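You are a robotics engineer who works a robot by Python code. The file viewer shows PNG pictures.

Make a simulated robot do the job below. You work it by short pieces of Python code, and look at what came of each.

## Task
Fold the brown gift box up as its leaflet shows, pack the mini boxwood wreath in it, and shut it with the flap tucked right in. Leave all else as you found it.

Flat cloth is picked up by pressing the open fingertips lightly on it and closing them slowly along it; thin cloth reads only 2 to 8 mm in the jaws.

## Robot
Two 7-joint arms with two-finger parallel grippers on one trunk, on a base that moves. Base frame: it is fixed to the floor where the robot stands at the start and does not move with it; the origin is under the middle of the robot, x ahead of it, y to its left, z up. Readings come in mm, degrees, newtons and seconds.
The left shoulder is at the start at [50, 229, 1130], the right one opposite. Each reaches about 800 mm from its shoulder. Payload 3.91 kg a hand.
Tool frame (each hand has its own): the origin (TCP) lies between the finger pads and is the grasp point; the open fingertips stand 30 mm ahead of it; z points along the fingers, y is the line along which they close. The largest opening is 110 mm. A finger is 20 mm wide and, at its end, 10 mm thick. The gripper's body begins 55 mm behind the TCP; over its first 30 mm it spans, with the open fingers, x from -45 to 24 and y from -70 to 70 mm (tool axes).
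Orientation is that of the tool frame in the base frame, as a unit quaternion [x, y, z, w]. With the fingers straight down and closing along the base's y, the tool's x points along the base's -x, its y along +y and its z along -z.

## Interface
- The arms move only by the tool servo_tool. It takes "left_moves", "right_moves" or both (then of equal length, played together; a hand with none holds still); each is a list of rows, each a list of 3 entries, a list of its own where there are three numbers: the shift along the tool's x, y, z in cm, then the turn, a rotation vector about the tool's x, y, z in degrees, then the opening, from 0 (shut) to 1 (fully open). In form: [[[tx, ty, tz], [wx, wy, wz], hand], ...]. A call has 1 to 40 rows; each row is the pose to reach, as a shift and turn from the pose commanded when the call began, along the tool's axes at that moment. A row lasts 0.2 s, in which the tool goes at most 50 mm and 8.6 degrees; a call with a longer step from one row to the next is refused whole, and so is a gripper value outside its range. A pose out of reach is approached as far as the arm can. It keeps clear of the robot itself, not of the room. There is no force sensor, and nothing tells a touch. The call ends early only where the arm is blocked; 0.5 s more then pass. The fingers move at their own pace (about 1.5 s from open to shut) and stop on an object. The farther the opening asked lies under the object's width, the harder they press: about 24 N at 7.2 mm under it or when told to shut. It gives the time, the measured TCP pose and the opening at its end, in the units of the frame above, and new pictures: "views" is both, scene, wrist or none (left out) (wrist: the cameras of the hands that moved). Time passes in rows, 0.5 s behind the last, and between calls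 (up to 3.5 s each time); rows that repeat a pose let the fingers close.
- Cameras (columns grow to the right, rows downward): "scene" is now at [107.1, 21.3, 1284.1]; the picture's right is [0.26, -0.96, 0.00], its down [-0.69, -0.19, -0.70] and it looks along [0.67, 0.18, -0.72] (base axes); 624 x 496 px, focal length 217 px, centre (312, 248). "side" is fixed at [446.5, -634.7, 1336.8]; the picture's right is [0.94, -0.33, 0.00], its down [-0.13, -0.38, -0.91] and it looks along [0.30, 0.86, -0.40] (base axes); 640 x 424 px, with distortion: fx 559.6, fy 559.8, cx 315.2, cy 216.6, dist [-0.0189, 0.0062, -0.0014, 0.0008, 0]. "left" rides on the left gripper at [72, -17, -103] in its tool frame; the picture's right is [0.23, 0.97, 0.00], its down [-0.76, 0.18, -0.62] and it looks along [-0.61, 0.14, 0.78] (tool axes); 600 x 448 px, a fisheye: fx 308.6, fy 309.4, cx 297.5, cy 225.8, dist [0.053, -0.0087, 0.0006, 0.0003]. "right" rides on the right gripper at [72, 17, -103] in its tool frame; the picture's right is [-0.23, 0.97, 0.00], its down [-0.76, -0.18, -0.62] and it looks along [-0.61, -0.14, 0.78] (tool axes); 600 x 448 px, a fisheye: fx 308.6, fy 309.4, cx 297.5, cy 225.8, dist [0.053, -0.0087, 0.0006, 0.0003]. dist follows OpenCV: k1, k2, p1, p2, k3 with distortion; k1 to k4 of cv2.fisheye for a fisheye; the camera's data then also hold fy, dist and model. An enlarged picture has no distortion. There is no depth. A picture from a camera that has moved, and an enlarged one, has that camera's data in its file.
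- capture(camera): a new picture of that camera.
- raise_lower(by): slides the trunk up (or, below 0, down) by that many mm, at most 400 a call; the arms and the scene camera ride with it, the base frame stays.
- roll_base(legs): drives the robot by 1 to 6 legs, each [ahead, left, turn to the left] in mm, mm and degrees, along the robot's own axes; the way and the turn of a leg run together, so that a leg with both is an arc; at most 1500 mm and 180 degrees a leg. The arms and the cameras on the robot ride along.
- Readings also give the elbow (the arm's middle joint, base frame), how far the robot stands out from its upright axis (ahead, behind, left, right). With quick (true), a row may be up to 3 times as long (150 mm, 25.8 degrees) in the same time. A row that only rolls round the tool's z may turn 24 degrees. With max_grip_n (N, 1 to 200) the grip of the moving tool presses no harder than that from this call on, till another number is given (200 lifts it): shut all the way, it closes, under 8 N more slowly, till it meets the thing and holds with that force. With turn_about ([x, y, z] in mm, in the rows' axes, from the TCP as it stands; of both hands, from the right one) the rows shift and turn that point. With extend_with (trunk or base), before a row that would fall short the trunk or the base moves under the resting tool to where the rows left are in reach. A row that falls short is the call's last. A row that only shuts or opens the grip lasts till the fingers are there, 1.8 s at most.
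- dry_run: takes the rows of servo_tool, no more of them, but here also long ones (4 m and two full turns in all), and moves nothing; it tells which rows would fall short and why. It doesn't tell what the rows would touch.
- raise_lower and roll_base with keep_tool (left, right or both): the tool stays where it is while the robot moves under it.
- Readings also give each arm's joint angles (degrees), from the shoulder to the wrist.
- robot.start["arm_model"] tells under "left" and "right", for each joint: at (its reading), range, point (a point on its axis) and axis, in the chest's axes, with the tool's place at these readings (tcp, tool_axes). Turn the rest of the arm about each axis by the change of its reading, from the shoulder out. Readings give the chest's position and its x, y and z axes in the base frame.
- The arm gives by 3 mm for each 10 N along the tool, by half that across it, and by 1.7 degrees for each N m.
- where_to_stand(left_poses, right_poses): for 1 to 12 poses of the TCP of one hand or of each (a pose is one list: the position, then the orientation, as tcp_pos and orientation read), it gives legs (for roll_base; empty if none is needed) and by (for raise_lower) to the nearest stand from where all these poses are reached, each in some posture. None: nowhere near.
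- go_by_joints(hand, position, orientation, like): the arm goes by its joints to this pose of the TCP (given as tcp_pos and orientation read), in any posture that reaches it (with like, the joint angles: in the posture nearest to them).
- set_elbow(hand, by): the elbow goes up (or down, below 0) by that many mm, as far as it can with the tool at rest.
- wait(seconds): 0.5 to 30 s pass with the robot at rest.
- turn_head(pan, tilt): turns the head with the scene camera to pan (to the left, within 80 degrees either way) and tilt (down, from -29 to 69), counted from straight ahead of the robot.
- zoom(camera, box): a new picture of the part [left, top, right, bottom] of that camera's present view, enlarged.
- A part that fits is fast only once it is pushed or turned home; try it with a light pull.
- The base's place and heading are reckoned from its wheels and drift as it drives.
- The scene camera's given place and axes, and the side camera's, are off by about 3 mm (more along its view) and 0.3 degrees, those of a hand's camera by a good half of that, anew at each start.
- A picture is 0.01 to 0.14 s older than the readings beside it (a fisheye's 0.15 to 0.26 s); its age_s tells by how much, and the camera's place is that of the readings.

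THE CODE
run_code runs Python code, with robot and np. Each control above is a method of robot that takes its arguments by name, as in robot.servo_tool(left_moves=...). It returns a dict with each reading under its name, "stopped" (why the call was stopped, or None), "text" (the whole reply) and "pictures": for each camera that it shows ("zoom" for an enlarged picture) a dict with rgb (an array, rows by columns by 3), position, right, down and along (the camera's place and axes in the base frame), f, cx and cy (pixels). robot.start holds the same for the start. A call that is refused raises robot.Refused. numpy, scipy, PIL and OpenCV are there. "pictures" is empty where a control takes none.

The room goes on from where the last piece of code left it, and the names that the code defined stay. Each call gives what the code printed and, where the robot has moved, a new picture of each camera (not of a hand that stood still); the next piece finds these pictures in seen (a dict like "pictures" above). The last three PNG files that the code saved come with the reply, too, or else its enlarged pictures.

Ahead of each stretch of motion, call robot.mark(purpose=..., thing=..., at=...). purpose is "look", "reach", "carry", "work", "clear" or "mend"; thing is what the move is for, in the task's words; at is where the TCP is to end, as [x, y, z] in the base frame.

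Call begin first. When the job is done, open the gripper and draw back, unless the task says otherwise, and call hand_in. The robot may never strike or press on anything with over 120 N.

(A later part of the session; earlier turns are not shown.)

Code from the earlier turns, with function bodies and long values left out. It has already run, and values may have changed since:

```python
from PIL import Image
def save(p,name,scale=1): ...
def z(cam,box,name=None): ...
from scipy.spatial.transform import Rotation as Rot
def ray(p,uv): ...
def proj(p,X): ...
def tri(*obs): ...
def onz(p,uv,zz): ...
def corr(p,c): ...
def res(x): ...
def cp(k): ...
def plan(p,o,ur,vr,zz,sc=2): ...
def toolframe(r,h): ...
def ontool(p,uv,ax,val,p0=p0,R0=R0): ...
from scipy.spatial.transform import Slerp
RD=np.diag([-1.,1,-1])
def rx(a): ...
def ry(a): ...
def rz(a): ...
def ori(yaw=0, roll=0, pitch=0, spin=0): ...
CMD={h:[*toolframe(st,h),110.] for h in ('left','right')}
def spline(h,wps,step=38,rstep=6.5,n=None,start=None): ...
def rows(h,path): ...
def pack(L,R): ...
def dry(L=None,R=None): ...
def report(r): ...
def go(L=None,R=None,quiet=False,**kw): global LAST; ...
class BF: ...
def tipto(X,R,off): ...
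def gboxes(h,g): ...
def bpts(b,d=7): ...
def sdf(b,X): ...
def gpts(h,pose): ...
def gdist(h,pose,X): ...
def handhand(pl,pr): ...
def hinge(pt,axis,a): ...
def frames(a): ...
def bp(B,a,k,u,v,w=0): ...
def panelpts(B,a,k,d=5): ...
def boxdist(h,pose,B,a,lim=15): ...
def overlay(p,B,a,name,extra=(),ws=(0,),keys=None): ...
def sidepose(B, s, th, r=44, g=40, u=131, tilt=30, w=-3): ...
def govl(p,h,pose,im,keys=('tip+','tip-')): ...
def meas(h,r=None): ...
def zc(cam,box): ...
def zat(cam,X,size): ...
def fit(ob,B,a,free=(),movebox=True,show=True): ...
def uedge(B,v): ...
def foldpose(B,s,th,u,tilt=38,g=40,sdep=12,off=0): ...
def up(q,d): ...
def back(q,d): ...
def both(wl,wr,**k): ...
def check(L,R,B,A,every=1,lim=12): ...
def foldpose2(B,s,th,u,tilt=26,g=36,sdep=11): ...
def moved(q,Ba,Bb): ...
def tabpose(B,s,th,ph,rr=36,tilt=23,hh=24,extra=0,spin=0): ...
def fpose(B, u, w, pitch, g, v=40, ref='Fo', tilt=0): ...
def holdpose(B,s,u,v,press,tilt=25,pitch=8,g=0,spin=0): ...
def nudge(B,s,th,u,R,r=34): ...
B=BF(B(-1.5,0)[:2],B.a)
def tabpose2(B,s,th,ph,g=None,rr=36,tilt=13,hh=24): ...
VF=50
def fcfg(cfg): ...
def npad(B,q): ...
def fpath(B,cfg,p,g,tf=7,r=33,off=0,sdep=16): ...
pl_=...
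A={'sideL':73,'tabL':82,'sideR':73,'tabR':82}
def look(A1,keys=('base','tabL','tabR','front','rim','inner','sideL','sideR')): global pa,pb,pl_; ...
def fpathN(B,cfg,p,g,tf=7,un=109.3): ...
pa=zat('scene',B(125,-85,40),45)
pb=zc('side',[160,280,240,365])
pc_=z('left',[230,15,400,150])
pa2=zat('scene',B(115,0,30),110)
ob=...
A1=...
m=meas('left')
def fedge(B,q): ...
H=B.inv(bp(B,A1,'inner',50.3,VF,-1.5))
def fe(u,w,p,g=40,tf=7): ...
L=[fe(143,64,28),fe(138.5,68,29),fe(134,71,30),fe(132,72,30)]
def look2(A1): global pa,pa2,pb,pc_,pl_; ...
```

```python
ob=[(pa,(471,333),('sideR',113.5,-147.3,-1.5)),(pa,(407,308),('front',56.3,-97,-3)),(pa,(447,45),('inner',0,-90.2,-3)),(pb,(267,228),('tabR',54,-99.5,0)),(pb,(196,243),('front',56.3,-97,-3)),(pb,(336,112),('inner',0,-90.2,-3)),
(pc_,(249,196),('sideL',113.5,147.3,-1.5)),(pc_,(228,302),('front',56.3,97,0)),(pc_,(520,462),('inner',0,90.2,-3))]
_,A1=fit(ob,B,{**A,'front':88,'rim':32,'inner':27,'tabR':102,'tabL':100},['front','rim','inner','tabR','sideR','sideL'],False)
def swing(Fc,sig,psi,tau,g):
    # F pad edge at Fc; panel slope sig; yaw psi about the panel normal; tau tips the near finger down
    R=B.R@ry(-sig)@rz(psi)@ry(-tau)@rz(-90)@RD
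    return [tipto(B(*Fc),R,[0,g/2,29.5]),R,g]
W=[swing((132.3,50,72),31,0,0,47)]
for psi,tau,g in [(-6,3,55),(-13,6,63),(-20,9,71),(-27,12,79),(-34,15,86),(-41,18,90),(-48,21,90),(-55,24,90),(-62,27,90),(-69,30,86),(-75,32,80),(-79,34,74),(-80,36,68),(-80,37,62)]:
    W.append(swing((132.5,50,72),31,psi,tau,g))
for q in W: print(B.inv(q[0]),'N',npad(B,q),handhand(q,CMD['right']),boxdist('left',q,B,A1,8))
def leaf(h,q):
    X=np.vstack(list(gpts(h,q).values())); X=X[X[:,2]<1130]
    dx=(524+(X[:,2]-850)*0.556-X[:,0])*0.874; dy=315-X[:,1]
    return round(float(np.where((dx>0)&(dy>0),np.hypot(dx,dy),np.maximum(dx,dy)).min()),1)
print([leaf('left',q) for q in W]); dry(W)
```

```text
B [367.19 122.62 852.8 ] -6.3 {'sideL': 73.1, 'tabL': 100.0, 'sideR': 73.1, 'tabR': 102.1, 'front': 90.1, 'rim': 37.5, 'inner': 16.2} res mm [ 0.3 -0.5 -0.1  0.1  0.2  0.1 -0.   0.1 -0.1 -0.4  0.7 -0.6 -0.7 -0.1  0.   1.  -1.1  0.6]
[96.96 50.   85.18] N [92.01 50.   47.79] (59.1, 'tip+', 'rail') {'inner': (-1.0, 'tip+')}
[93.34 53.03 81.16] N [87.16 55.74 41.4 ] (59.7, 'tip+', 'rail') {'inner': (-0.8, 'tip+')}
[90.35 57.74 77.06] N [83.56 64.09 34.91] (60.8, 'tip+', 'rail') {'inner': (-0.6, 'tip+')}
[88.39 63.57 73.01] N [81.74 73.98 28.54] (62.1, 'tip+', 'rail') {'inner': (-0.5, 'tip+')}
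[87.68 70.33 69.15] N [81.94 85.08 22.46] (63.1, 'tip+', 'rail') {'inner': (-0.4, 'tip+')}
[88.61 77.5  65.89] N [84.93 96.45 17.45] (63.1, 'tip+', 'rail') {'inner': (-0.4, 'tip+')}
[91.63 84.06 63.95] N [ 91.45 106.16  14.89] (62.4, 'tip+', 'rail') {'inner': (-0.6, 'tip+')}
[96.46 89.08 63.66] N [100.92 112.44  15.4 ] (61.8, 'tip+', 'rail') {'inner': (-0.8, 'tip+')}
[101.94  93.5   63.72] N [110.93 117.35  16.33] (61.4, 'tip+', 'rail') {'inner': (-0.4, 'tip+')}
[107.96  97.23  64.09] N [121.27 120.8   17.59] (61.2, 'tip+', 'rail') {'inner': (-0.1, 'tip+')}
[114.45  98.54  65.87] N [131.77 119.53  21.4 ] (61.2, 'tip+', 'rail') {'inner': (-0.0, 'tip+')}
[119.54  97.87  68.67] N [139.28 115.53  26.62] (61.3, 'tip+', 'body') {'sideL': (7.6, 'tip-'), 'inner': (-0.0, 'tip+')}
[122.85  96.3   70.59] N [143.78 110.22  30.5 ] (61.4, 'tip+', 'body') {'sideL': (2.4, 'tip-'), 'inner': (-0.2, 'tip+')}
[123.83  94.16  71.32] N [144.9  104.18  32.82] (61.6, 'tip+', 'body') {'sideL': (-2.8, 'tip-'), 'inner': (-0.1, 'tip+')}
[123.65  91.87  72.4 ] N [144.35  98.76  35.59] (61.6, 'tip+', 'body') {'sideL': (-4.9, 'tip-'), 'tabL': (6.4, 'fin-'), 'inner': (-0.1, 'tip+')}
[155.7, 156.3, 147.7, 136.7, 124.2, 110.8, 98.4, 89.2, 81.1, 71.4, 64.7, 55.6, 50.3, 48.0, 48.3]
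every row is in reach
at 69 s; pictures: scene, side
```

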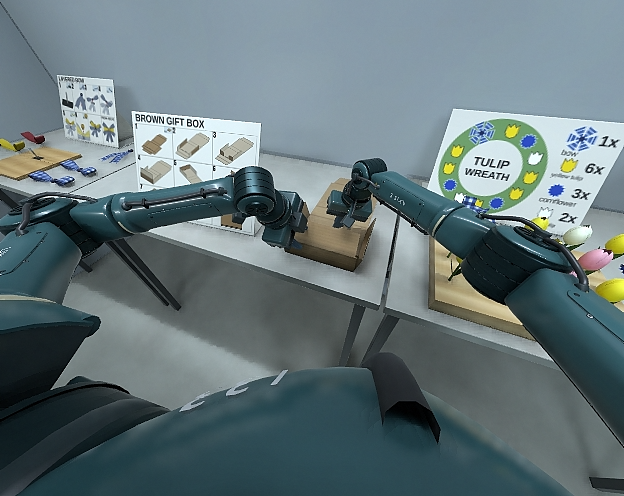

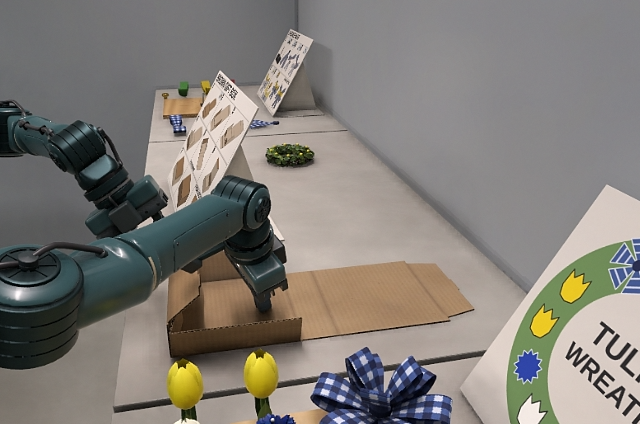

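```python
W=[swing((131,50,72.6),32,0,-1,47)]
for psi,tau,g in [(-6,2,54),(-13,5,61),(-20,8,68),(-27,11,75),(-34,14,81),(-41,17,81),(-48,20,81),(-55,23,81),(-62,26,81),(-69,29,81),(-75,32,77),(-79,34,72),(-80,36,67),(-80,37,62)]:
    W.append(swing((130,50,73.3),33,psi,tau,g))
A2={**A1,'front':87.5}
for q in W[4:]: print('N',npad(B,q),boxdist('left',q,B,A2,8))
robot.mark(purpose='work',thing='left side wall of the gift box',at=W[-1][0].tolist())
r=go(W)
def look3(A1):
    global pa,pb,pl_
    pa=zat('scene',B(130,0,40),110); pb=zc('side',[150,270,240,365]); pl_=robot.capture(camera='left')['pictures']['left']
    overlay(pa,B,A1,'a.png',keys=['tabR','front','inner','sideL','sideR']); overlay(pb,B,A1,'b.png',keys=['tabR','front','inner']); overlay(pl_,B,A1,'c.png',keys=['tabL','sideL','inner'])
    m=meas('left'); print('F',fedge(B,m),'N',npad(B,m),'cmd F',fedge(B,CMD['left']))
look3({**A2,'sideL':90,'tabL':88})
```

```text
N [82.78 83.42 25.57] {'inner': (-0.8, 'tip+')}
N [86.03 93.95 21.38] {'inner': (-0.9, 'tip+')}
N [ 93.87 100.82  21.6 ] {'inner': (-1.0, 'tip+')}
N [102.37 106.56  22.33] {'sideL': (7.8, 'tip-'), 'inner': (-0.7, 'tip+')}
N [111.37 111.08  23.46] {'sideL': (5.3, 'tip-'), 'tabL': (6.8, 'tip-'), 'inner': (-0.5, 'tip+')}
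N [120.67 114.28  24.91] {'sideL': (4.9, 'tip-'), 'tabL': (7.1, 'tip-'), 'inner': (-0.4, 'tip+')}
N [130.1  116.14  26.54] {'sideL': (7.3, 'tip-'), 'inner': (-0.4, 'tip+')}
N [138.05 113.07  29.87] {'sideL': (4.8, 'tip-'), 'inner': (-0.3, 'tip+')}
N [142.38 108.59  33.33] {'sideL': (-0.0, 'tip-'), 'inner': (-0.2, 'tip+')}
N [143.55 103.38  35.15] {'sideL': (-4.0, 'tip-'), 'inner': (-0.2, 'tip+')}
N [143.11  98.76  37.32] {'sideL': (-4.9, 'tip-'), 'tabL': (5.3, 'fin-'), 'inner': (-0.2, 'tip+')}
left pos [496.9 204.9 926. ] err [-0.78  4.26 -0.19] rot err [0.28 0.05 0.05] gap 63.3 q [79.1, 68.2, -93.7, 109.5, 102.1, -28.8, -158.9] elbow [180.9, 509.8, 1106.8]
right pos [610.7  82.4 883.8] err [1.31 0.47 6.88] rot err [-0.05 -0.44  0.17] gap 0.1 q [78.1, -6.9, -78.5, 38.6, -101.8, 68.8, -149.2] elbow [350.9, -167.7, 1075.2]
t 72.0 stopped None chest [-1.0, 0.6, 1132.6]
F [128.66  53.65  73.27] N [141.95 103.62  36.76] cmd F [130.   50.   73.3]
at 72 s; pictures: scene, left, side, a.png, b.png, c.png
```

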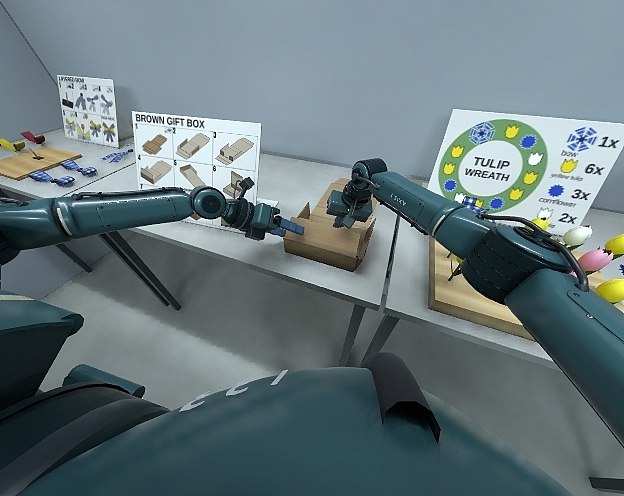

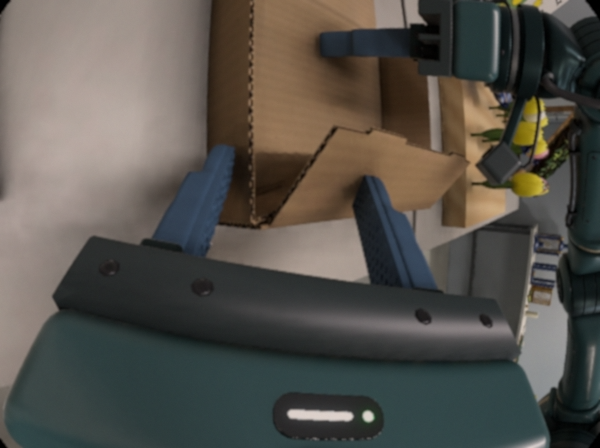

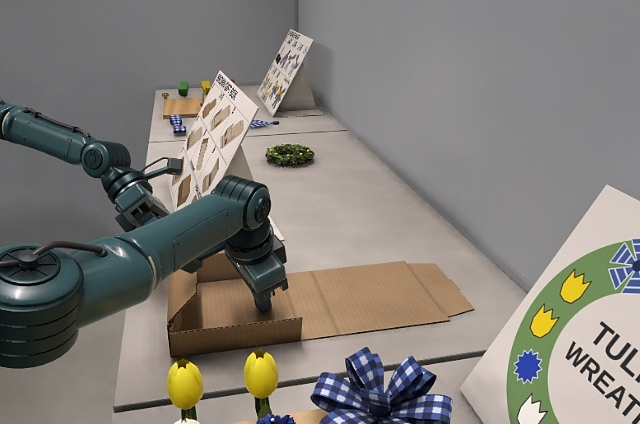

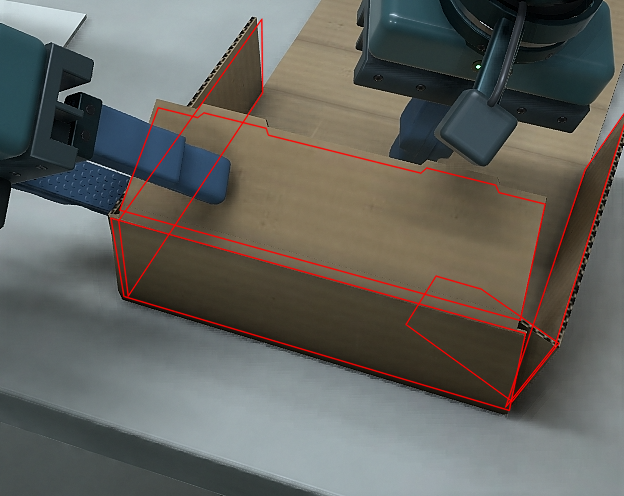

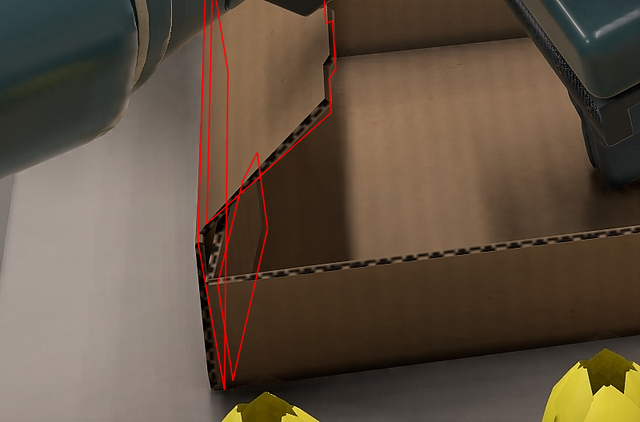

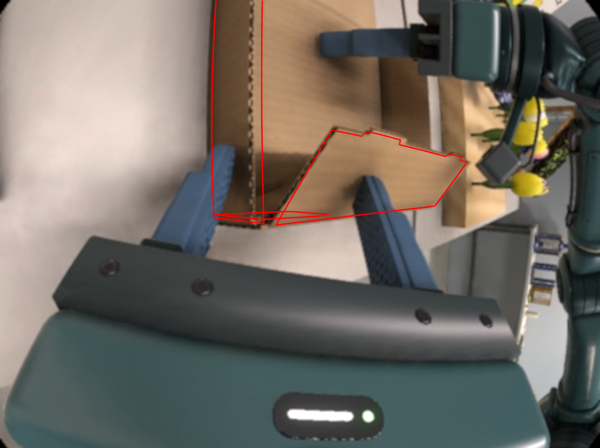

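```python
pc_=z('left',[195,130,345,260]); save(pc_,'a.png')
pa=zat('scene',B(125,90,40),42); save(pa,'b.png')
pa2=zat('scene',B(130,0,40),110)
_,A3=fit([(pa2,(253,17),('sideL',290,147.3,-1.5)),(pl_,(252,218),('sideL',113.5,147.3,-1.5))],B,{**A2,'sideL':85},['sideL'],False)
```

```text
B [367.19 122.62 852.8 ] -6.3 {'sideL': 85.5, 'tabL': 100.0, 'sideR': 73.1, 'tabR': 102.1, 'front': 87.5, 'rim': 37.5, 'inner': 16.2} res mm [-0.5 -0.   0.8  2.4]
at 72 s; pictures: a.png, b.png
```

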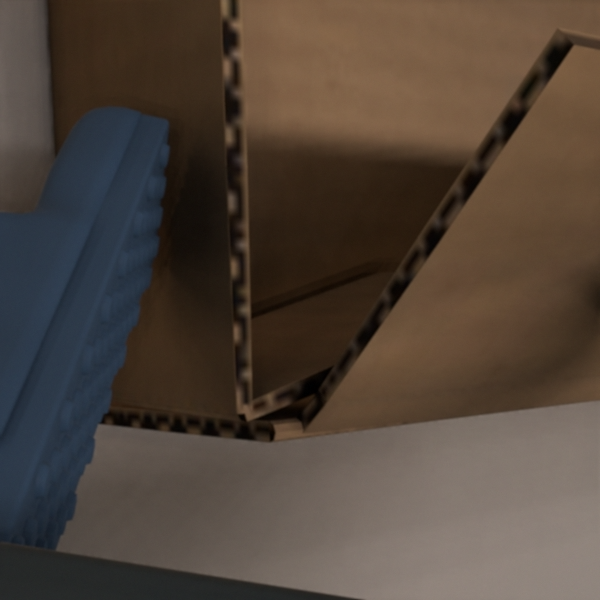

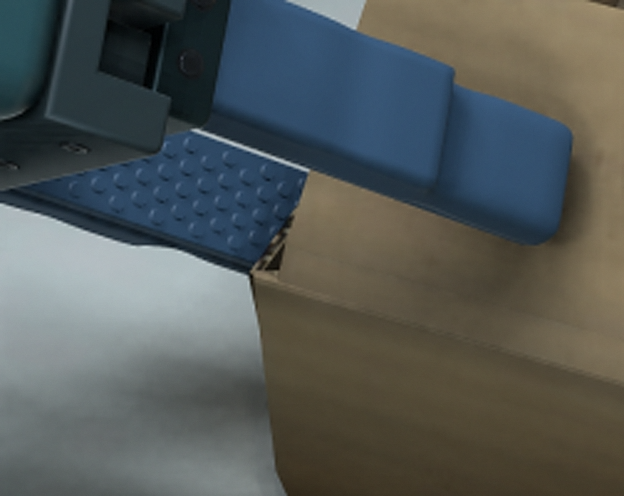

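```python
p_=z('left',[200,120,360,260])
# shift the model so that it matches at the wall's top front corner
ims=[]
for ph in (88,100):
    ims.append(overlay(p_,B,{**A3,'tabL':ph},None,keys=['tabL','sideL','front'],ws=(0,)))
Image.fromarray(np.hstack(ims)).save('a.png')
Image.fromarray(np.clip(p_['rgb'].astype(float)*2.6,0,255).astype(np.uint8)).resize((1000,1000),Image.LANCZOS).save('b.png')
```

```text
at 72 s; pictures: a.png, b.png
```

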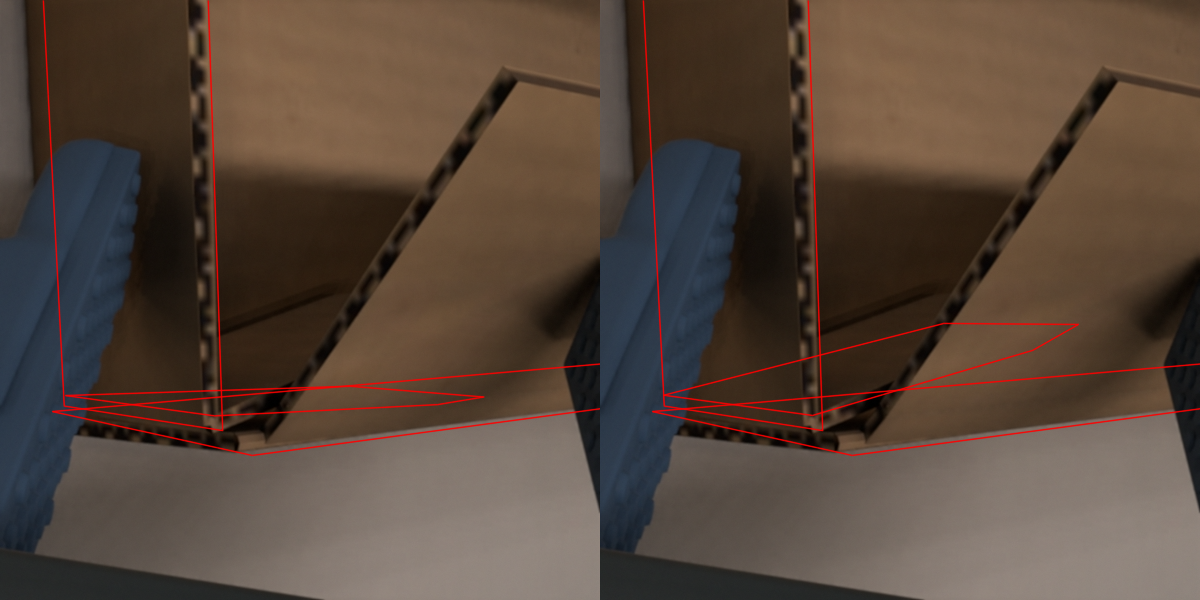

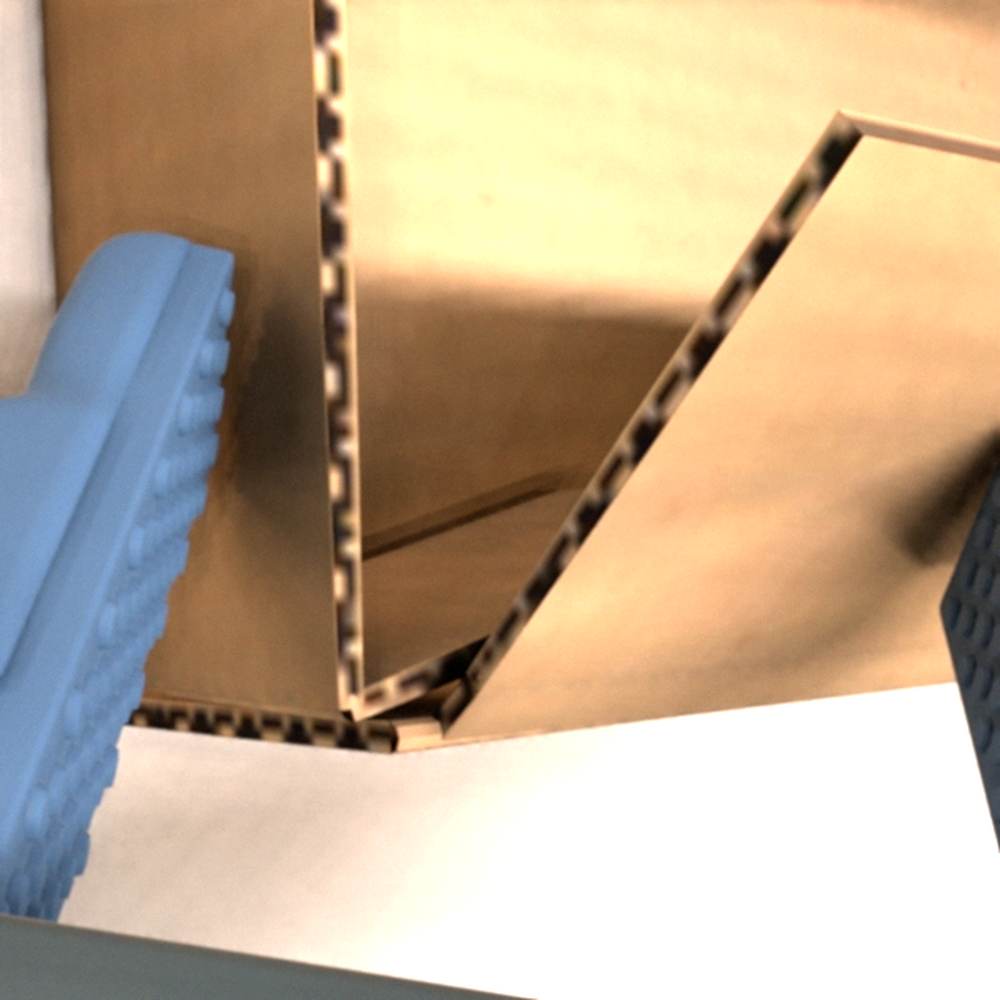

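```python
W=[swing((127.5,49.5,74.2),33,-80,37,62),swing((125,49,75),33,-80,37,62),swing((123,48.5,75.6),33,-80,37,62)]
robot.mark(purpose='mend',thing='left corner tab behind the front wall',at=W[-1][0].tolist())
r=go(W)
A3={**A3,'front':84,'sideL':89,'tabL':90}
pa=zat('scene',B(130,0,40),110); pb=zc('side',[150,270,240,365]); p_=z('left',[200,120,360,260])
overlay(pa,B,A3,'a.png',keys=['tabR','front','inner','sideL','sideR']); overlay(pb,B,A3,'b.png',keys=['tabR','front','inner'])
Image.fromarray(np.clip(p_['rgb'].astype(float)*2.2,0,255).astype(np.uint8)).resize((900,900),Image.LANCZOS).save('c.png')
m=meas('left'); print('F',fedge(B,m),'N',npad(B,m),'cmd F',fedge(B,CMD['left']))
```

```text
left pos [489.3 202.7 928.8] err [-1.26  2.78  0.31] rot err [ 0.15 -0.32  0.02] gap 62.5 q [79.3, 69.0, -93.8, 111.3, 100.4, -28.3, -157.0] elbow [175.2, 510.7, 1107.8]
right pos [609.4  81.9 883.8] err [ 0.01 -0.03  6.88] rot err [-0.07 -0.33  0.19] gap 0.1 q [78.1, -6.9, -78.5, 38.6, -101.7, 68.9, -149.2] elbow [350.9, -167.7, 1075.2]
t 73.4 stopped None chest [-1.0, 0.2, 1132.6]
F [121.41  50.94  75.97] N [134.8  100.21  39.93] cmd F [123.   48.5  75.6]
at 73 s; pictures: scene, left, side, a.png, b.png, c.png
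```

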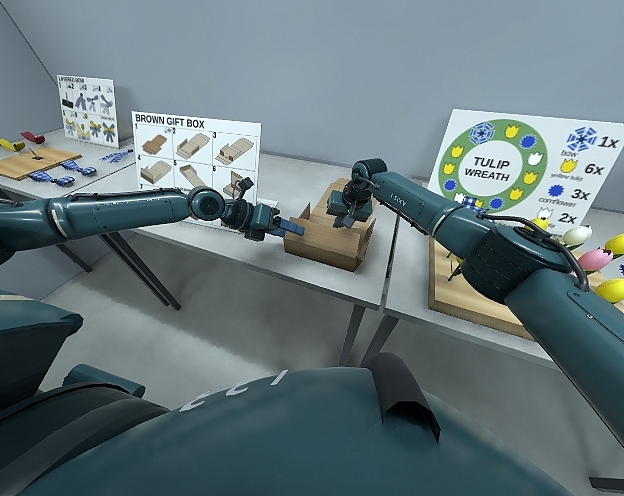

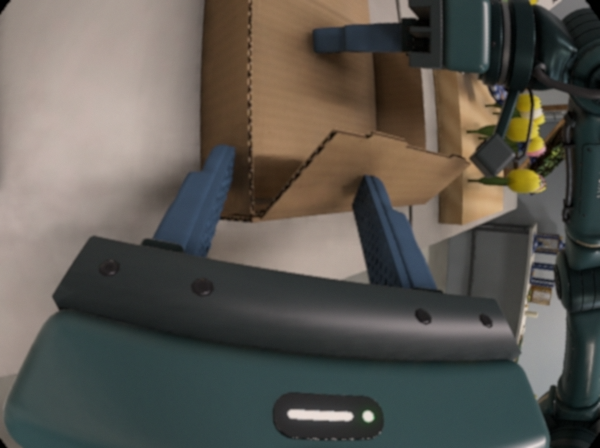

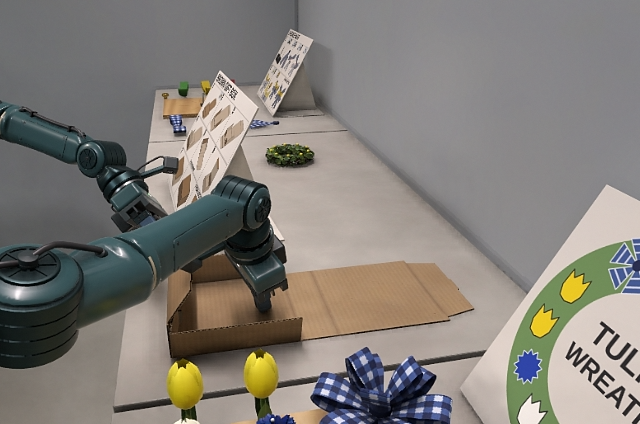

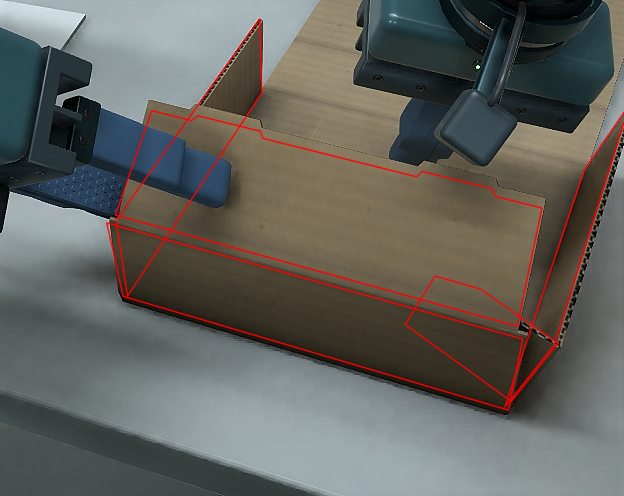

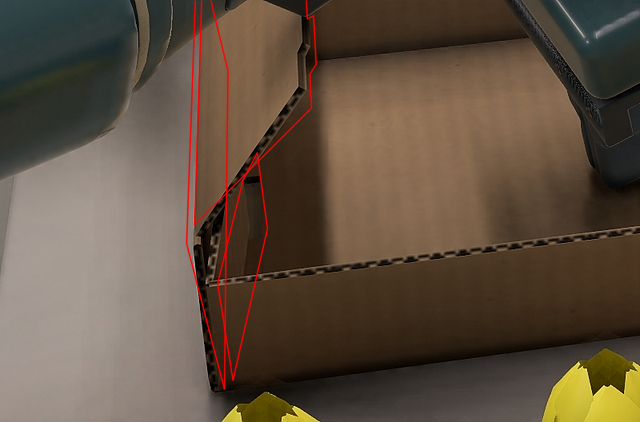

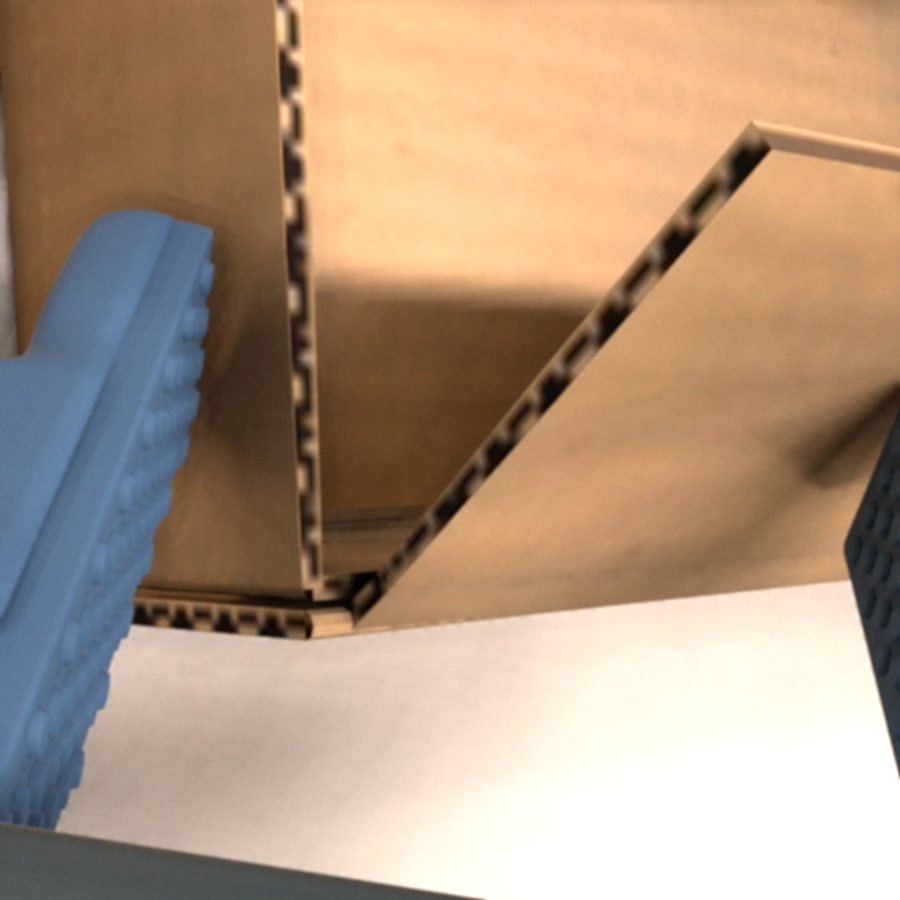

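```python
A3={**A3,'front':87.5,'rim':32,'inner':15,'tabR':98}
Rq=B.ori(pitch=8); pq=tipto(B(225,-97,22),Rq,[0,0,29.5]); qo=[pq+B.R@[0,-3,0],Rq,52]
c=CMD['right']
R=spline('right',[up(c,[-3,-5,30]),[B(228,-60,92),B.ori(roll=8,pitch=8,spin=9),40],back(qo,36),qo],step=26)
R+=[[pq+B.R@[0,-2,0],Rq,38],[pq,Rq,24],[pq,Rq,0]]
check(None,R,B,A3); dry(None,R)
robot.mark(purpose='work',thing='right side wall of the gift box',at=pq.tolist())
r=go(None,R)
A3={**A3,'sideR':90,'tabR':90,'sideL':90}
pa=zat('scene',B(150,0,40),120); pb=zc('side',[150,270,240,365]); p_=z('left',[200,120,360,260])
overlay(pa,B,A3,'a.png',keys=['tabR','front','inner','sideL','sideR']); overlay(pb,B,A3,'b.png',keys=['tabR','front','inner'])
Image.fromarray(np.clip(p_['rgb'].astype(float)*2.2,0,255).astype(np.uint8)).save('c.png')
m=meas('left'); print('F',fedge(B,m),'N',npad(B,m),'cmd F',fedge(B,CMD['left']))
```

```text
0 (70.4, 'tip+', 'body') L  R {'base': (0.1, 'tip-'), 'inner': (-6.3, 'cam')}
1 (74.5, 'tip+', 'rail') L  R {'inner': (11.3, 'cam')}
2 (83.6, 'tip+', 'rail') L  R {}
3 (95.7, 'tip+', 'rail') L  R {}
4 (102.4, 'tip+', 'rail') L  R {}
5 (110.3, 'tip+', 'rail') L  R {}
6 (108.9, 'tip+', 'rail') L  R {}
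7 (102.1, 'tip+', 'body') L  R {}
8 (99.1, 'tip+', 'body') L  R {}
9 (98.4, 'tip+', 'body') L  R {'sideR': (5.3, 'fin-')}
10 (97.0, 'tip+', 'body') L  R {'sideR': (-2.3, 'tip-')}
11 (97.0, 'tip+', 'body') L  R {'sideR': (-3.9, 'tip-')}
every row is in reach
left pos [490.1 201.  928.5] err [-0.46  1.08  0.01] rot err [ 0.15 -0.21 -0.02] gap 62.5 q [79.1, 68.9, -93.8, 111.3, 100.3, -28.2, -157.0] elbow [179.3, 514.0, 1107.3]
right pos [575.9   1.9 905.3] err [-0.21 -0.07  1.29] rot err [-0.15 -0.03  0.2 ] gap 2.3 q [82.0, 3.2, -83.6, 57.7, -106.9, 86.8, -119.7] elbow [357.9, -226.2, 1092.4]
t 77.1 stopped None chest [0.1, -0.5, 1133.2]
F [122.36  49.33  75.65] N [135.72  98.59  39.58] cmd F [123.   48.5  75.6]
at 77 s; pictures: scene, right, side, a.png, b.png, c.png
```

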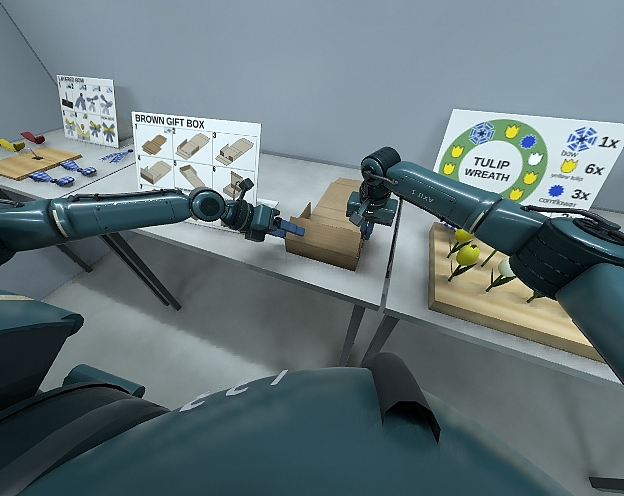

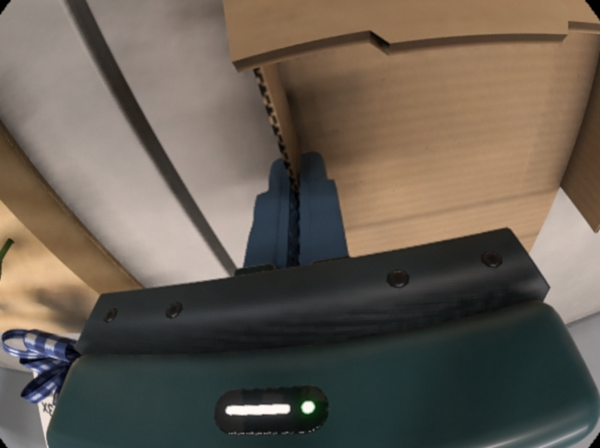

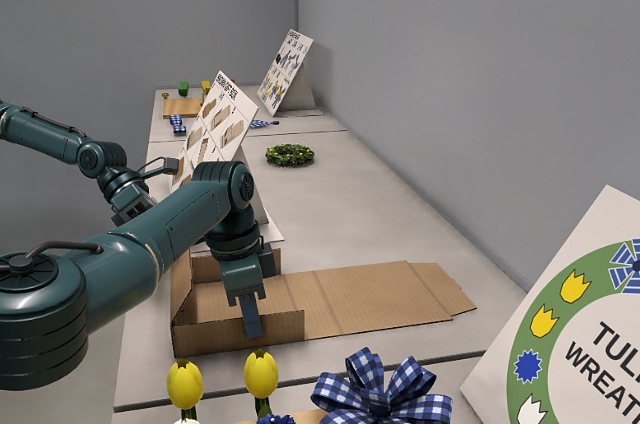

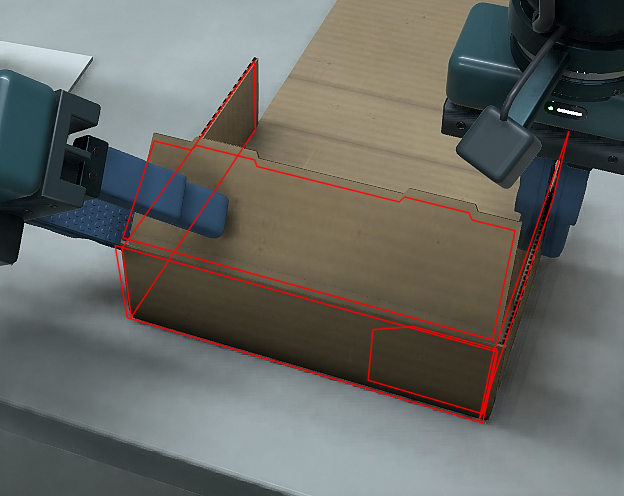

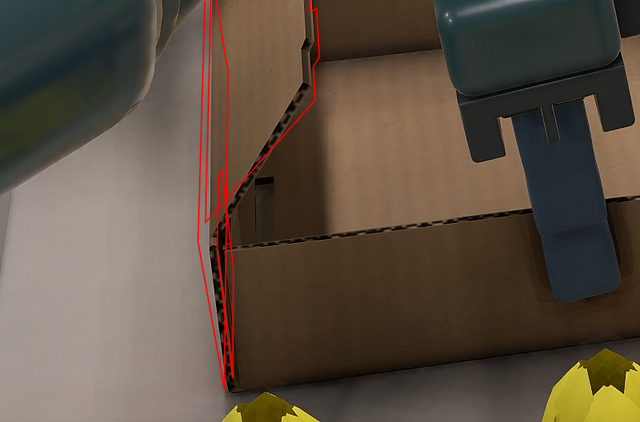

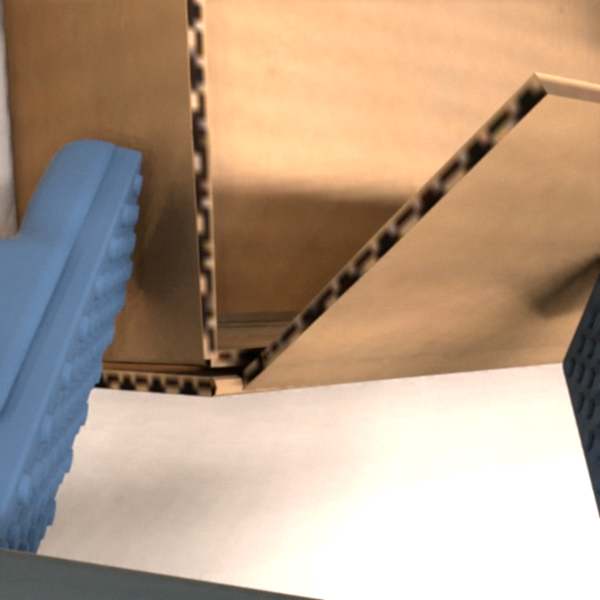

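```python
pd_=zc('side',[270,240,490,360]); save(pd_,'a.png')
pe=zat('scene',B(400,0),90); save(pe,'b.png')
```

```text
at 77 s; pictures: a.png, b.png
```

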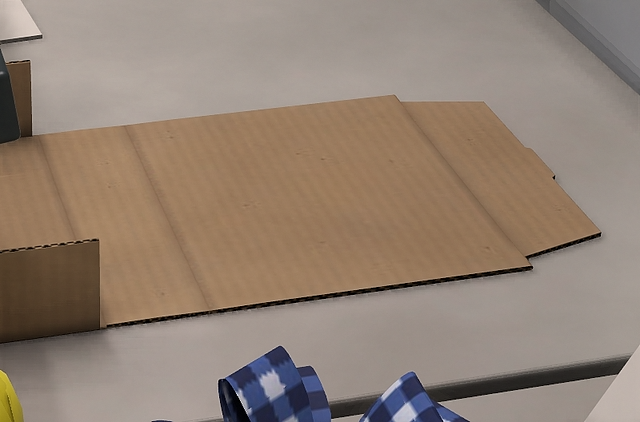

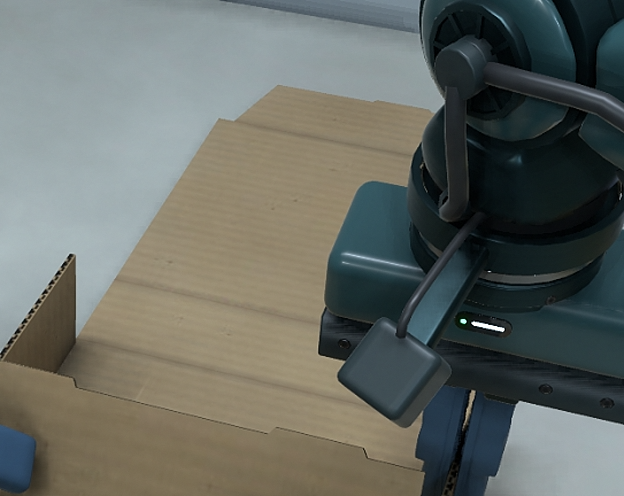

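```python
ob=[(pd_,(600,233),('tuck',570.4,-75.1)),(pd_,(485,101),('tuck',570.4,75.1)),(pd_,(395,95),('lid',519.6,96.2)),(pd_,(532,266),('lid',519.6,-96.2)),(pd_,(99,239),('sideR',290,-147.3,-1.5)),(pd_,(31,60),('sideL',290,147.3,-1.5)),
(pe,(219,119),('lid',519.6,96.2)),(pe,(278,85),('tuck',570.4,75.1)),(pe,(73,254),('sideL',290,147.3,-1.5)),
(pa,(153,133),('inner',0,90.2,-3)),(pa,(520,221),('inner',0,-90.2,-3)),(pa,(504,345),('front',56.3,-97,-3)),(pb,(211,249),('front',56.3,-97,-3)),(pb,(302,84),('inner',0,-90.2,-3)),(pb,(228,391),('front',110.7,-97,-3))]
Bq,A4=fit(ob,B,A3,['front','rim','inner','sideL','sideR'])
m=meas('left'); print('F',fedge(Bq,m),'N',npad(Bq,m),'cmd F',fedge(Bq,CMD['left']),'cmd N',npad(Bq,CMD['left']), 'right',Bq.inv(meas('right')[0]))
H=Bq.inv(bp(Bq,A4,'inner',50.3,VF,-1.5)); print(H,np.linalg.norm((fedge(Bq,m)-H)[[0,2]]))
```

```text
B [370.83 119.26 852.8 ] -5.95 {'sideL': 90.1, 'tabL': 90.0, 'sideR': 91.7, 'tabR': 90.0, 'front': 90.2, 'rim': 16.5, 'inner': 18.4} res mm [ 0.8 -0.3 -0.5  0.7 -0.2 -0.1 -0.2  0.1 -0.1  0.  -0.3  0.8 -0.  -0.7  0.3 -0.3 -0.4  0.2  0.   0.1  0.3  0.6  0.1  0.7  0.2 -1.6  0.3 -0.6  0.3
  0.4]
F [118.7   51.55  75.65] N [132.35 100.73  39.58] cmd F [119.33  50.72  75.6 ] cmd N [132.74  99.4   39.62] right [216.13 -95.47  52.5 ]
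[112.63  50.    58.65] 18.05706095671558
at 77 s; pictures: none, as the robot has not moved
```

```python
B=Bq; A=dict(A4)
def fn(Fp,Np,zd):
    Fp=np.array(Fp,float); Np=np.array(Np,float); y=Fp-Np; g=np.linalg.norm(y); y/=g
    zd=np.array(zd,float); zz=zd-y*(zd@y); zz/=np.linalg.norm(zz)
    R=B.R@np.stack([np.cross(y,zz),y,zz],1)
    return [tipto(B(*Fp),R,[0,g/2,29.5]),R,g]
def fcorner(cfg,r,R,v=VF):
    # centre of F's pad edge so that its lowest corner lies on the panel
    a=fcfg(cfg); X=B.inv(bp(B,a,'inner',50.3-r,v,-3)); n=B.inv(bp(B,a,'inner',50.3-r,v,-4))-X
    nt=(B.R.T@R).T@n
    d=min(np.array(c)@nt for c in ([9.5,0,0],[-9.5,0,0],[8,7,-1],[-8,7,-1]))
    return X-n*d,n
def stage(cfg,r,Np,pitch,press):
    zd=[np.sin(np.radians(pitch)),0,-np.cos(np.radians(pitch))]; R=CMD['left'][1]
    for _ in range(3):
        Fp,n=fcorner(cfg,r,R); q=fn(Fp-n*press,Np,zd); R=q[1]
    return q
print(B.R.T@CMD['left'][1])
ST=[((90,22,20),22,(133,99.4,39.6),36,1),((90,27,23),28,(133,99.4,39.5),33,1.5),((90,33,27),33,(133,99.4,39),29,2),((90,40,33),36,(133,99.4,38.5),24,2.5),((90,47,39),37,(133,99.4,37.5),18,3),((90,53,45),37,(133,99.4,36),12,3),((90,58,50),37,(133,99.4,35),7,3)]
W=[stage(*s) for s in ST]; prev=CMD['left']
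for q,s in zip(W,ST):
    print(round(q[2],1),fedge(B,q),round(np.degrees(Rot.from_matrix(prev[1].T@q[1]).magnitude()),1),handhand(q,CMD['right']),leaf('left',q),boxdist('left',q,B,{**A,**fcfg(s[0])},5)); prev=q
dry(W)
```

```text
[[ 0.83 -0.22  0.52]
 [ 0.17 -0.79 -0.6 ]
 [ 0.54  0.58 -0.61]]
62.0 [125.9   50.    76.41] 9.2 (93.1, 'tip+', 'body') 73.2 {'sideL': (-0.1, 'tip-'), 'inner': (1.1, 'tip+')}
62.1 [134.19  50.    77.06] 7.7 (89.1, 'tip+', 'body') 74.4 {'sideL': (-0.2, 'tip-'), 'inner': (0.1, 'tip+')}
61.4 [142.72  50.    74.13] 8.3 (87.5, 'tip+', 'body') 73.6 {'sideL': (-0.2, 'tip-'), 'tabL': (4.5, 'tip-'), 'inner': (-1.2, 'tip+')}
59.7 [148.98  50.    68.04] 8.6 (86.2, 'fin+', 'body') 68.8 {'sideL': (-0.7, 'tip-'), 'tabL': (4.1, 'tip-'), 'front': (4.5, 'tip-'), 'inner': (-1.3, 'tip+')}
57.5 [151.96  50.    60.12] 8.9 (82.4, 'rail', 'body') 60.7 {'sideL': (-1.1, 'tip-'), 'tabL': (4.0, 'tip-'), 'front': (4.7, 'tip-'), 'inner': (-0.7, 'tip+')}
55.6 [152.33  50.    52.81] 8.1 (69.4, 'body', 'body') 54.0 {'sideL': (-1.0, 'tip-'), 'inner': (-0.8, 'tip+')}
54.1 [151.66  50.    46.76] 7.1 (58.8, 'body', 'body') 53.9 {'sideL': (-0.7, 'tip-'), 'inner': (-0.8, 'tip+')}
every row is in reach
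at 77 s; pictures: scene, side
```

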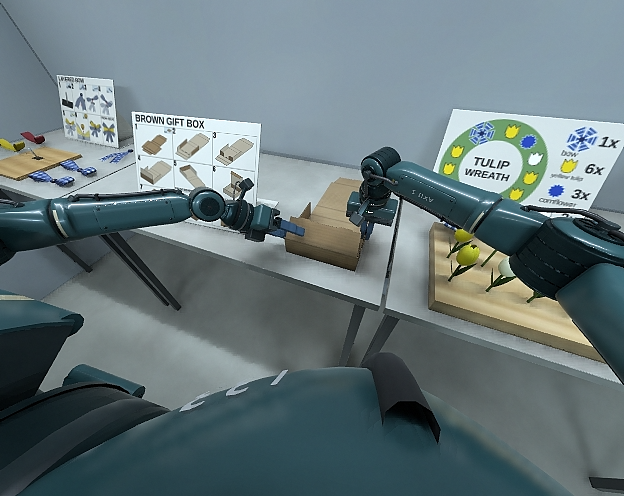

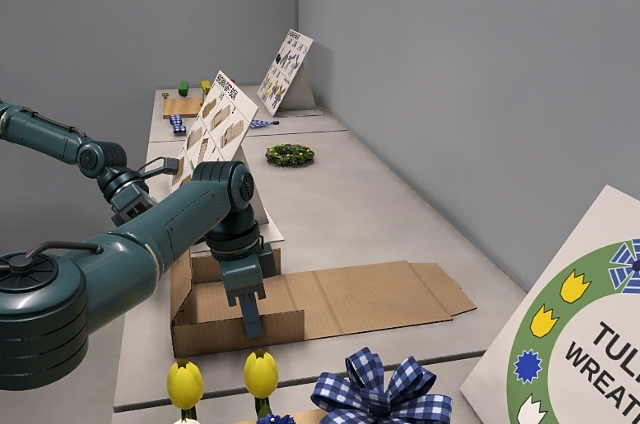

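```python
def stage(cfg,r,Np,pitch,press,g=62):
    zd=[np.sin(np.radians(pitch)),0,-np.cos(np.radians(pitch))]; R=CMD['left'][1]
    for _ in range(3):
        Fp,n=fcorner(cfg,r,R); Fp=Fp-n*press
        Fp[1]=Np[1]-np.sqrt(g*g-(Fp[0]-Np[0])**2-(Fp[2]-Np[2])**2)
        q=fn(Fp,Np,zd); R=q[1]
    q[2]=g; return q
ST=[((90,22,20),22,(134,99.4,39.6),36,1),((90,27,23),28,(135,99.4,39.5),33,1.5),((90,33,27),33,(135,99.4,39),29,2),((90,40,33),36,(135,99.4,38.5),24,2.5),((90,47,39),37,(135,99.4,37.5),18,3),((90,53,45),37,(134,99.4,36),12,3),((90,58,50),37,(133,99.4,35),7,3)]
W=spline('left',[stage(*s) for s in ST],n=14)
robot.mark(purpose='work',thing='front wall roll-over panel',at=W[-1][0].tolist())
r=go(W)
A5={**A,**fcfg((90,58,50))}
pa=zat('scene',B(150,0,40),120); pb=zc('side',[150,270,240,365]); p_=z('left',[180,100,400,280])
overlay(pa,B,A5,'a.png',keys=['front','inner','sideL','sideR'],ws=(-3,)); overlay(pb,B,A5,'b.png',keys=['front','inner'],ws=(-3,))
Image.fromarray(np.clip(p_['rgb'].astype(float)*1.6,0,255).astype(np.uint8)).save('c.png')
m=meas('left'); print('F',fedge(B,m),'N',npad(B,m),'cmd F',fedge(B,CMD['left']))
```

```text
left pos [517.1 180.6 922.9] err [1.94 1.28 0.43] rot err [-0.11 -0.1   0.14] gap 62.0 q [91.9, 44.6, -96.8, 95.8, 89.7, -71.4, -116.0] elbow [282.7, 432.7, 1137.5]
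right pos [578.1   0.8 906.3] err [ 1.99 -1.17  2.29] rot err [-0.24 -0.03 -0.15] gap 2.3 q [82.2, 3.1, -83.5, 57.5, -106.9, 87.1, -119.6] elbow [356.7, -224.7, 1092.5]
t 80.3 stopped None chest [-1.0, -0.6, 1131.9]
F [153.61  42.95  47.34] N [134.8  100.81  35.38] cmd F [151.69  41.48  46.83]
at 80 s; pictures: scene, left, side, a.png, b.png, c.png
```

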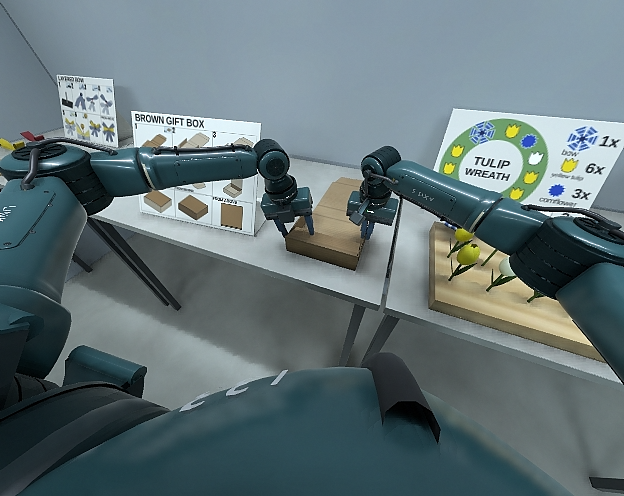

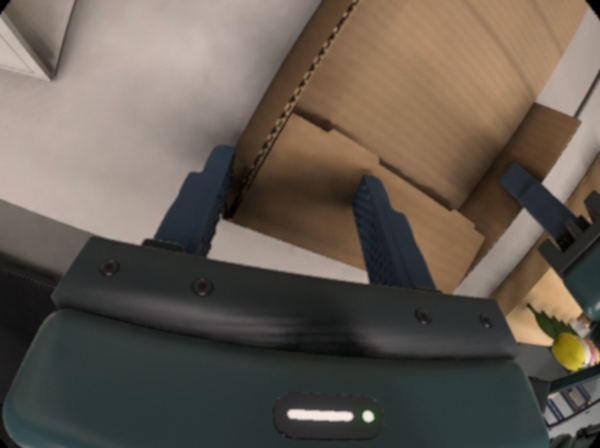

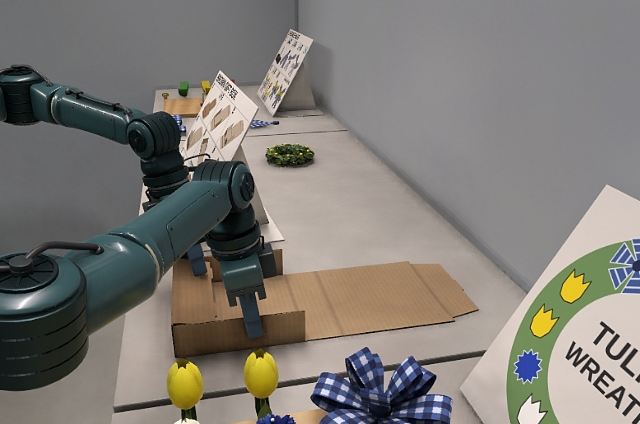

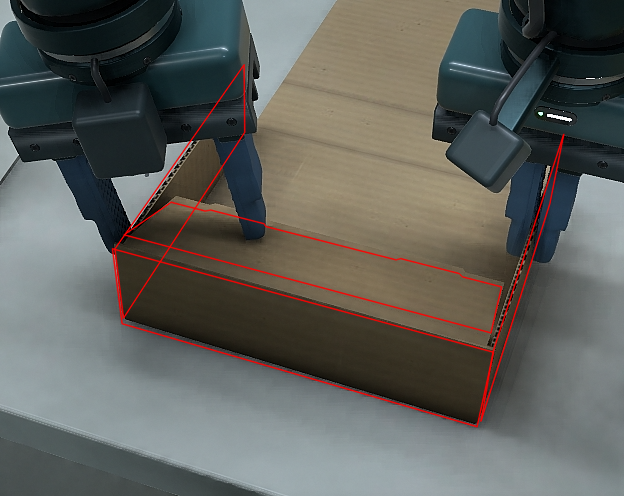

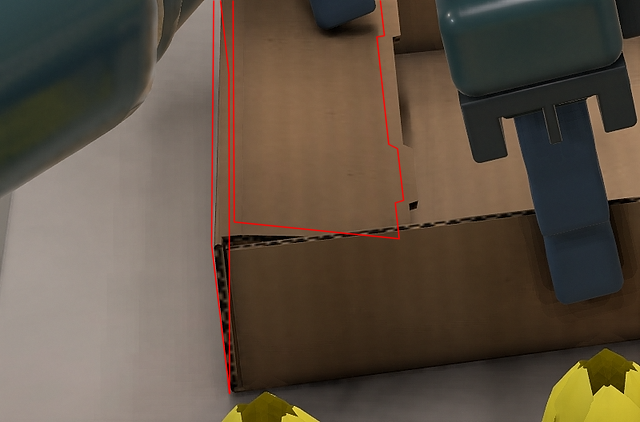

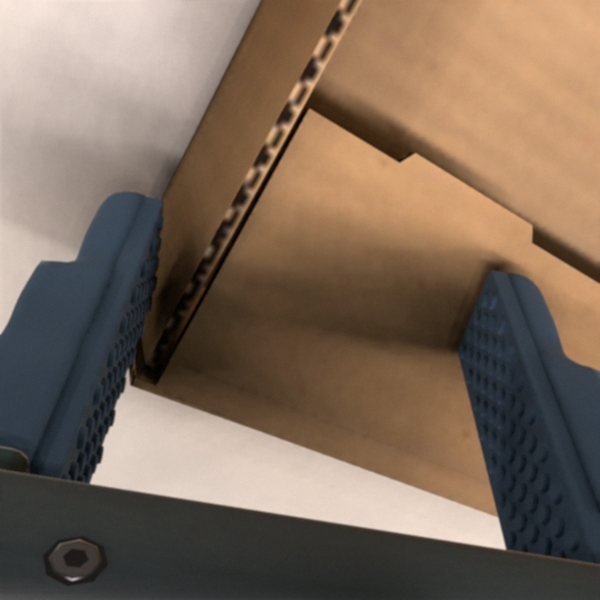

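```python
B=BF(B(1.6,0)[:2],B.a)
c=CMD['left']; K=B.inv(c[0]+c[1]@[-9.5,31,29.5]); print(K)
Rend=B.ori(roll=-4,pitch=5,spin=-90)
sl=Slerp([0,1],Rot.from_matrix([c[1],Rend])); print(np.degrees((Rot.from_matrix(c[1]).inv()*Rot.from_matrix(Rend)).magnitude()))
W=[]
for t,g in [(0.02,69),(.08,76),(.17,76),(.27,76),(.37,76),(.47,76),(.57,72),(.67,67),(.77,60),(.87,53),(.95,46),(1,40),(1,36)]:
    Rr=sl(t).as_matrix(); W.append([tipto(B(*(K+[0,0,-1.0*t])),Rr,[-9.5,g/2,29.5]),Rr,g])
for q in W: print(npad(B,q),handhand(q,CMD['right']),boxdist('left',q,B,A5,5))
dry(W)
```

```text
[141.17  38.38  45.73]
71.8756359054072
[127.58 105.6   33.57] (55.4, 'body', 'body') {'sideL': (4.5, 'tip-'), 'inner': (-1.8, 'tip+')}
[119.73 110.63  31.98] (59.4, 'body', 'body') {'inner': (-1.5, 'tip+')}
[111.61 107.67  31.76] (59.3, 'body', 'body') {'inner': (-1.0, 'tip+')}
[103.03 103.36  31.72] (57.9, 'body', 'body') {'inner': (-1.4, 'tip+')}
[95.05 98.02 31.9 ] (55.1, 'body', 'body') {'inner': (-1.7, 'tip+')}
[87.8  91.75 32.29] (52.4, 'body', 'body') {'inner': (-2.0, 'tip+')}
[84.78 82.64 33.53] (48.9, 'body', 'body') {'inner': (-2.3, 'tip+')}
[84.08 73.29 34.99] (46.7, 'body', 'body') {'inner': (-2.4, 'tip+')}
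[86.7  63.97 36.73] (46.2, 'body', 'body') {'inner': (-2.5, 'tip+')}
[90.68 55.91 38.37] (48.5, 'body', 'body') {'inner': (-2.6, 'tip+')}
[96.05 50.41 39.7 ] (51.9, 'block', 'body') {'inner': (-2.7, 'tip+')}
[101.33  47.61  40.59] (47.9, 'block', 'body') {'inner': (-3.0, 'tip+')}
[105.31  47.64  40.94] (46.5, 'block', 'body') {'front': (4.0, 'tip-'), 'inner': (-3.0, 'tip+')}
every row is in reach
at 80 s; pictures: scene, side
```

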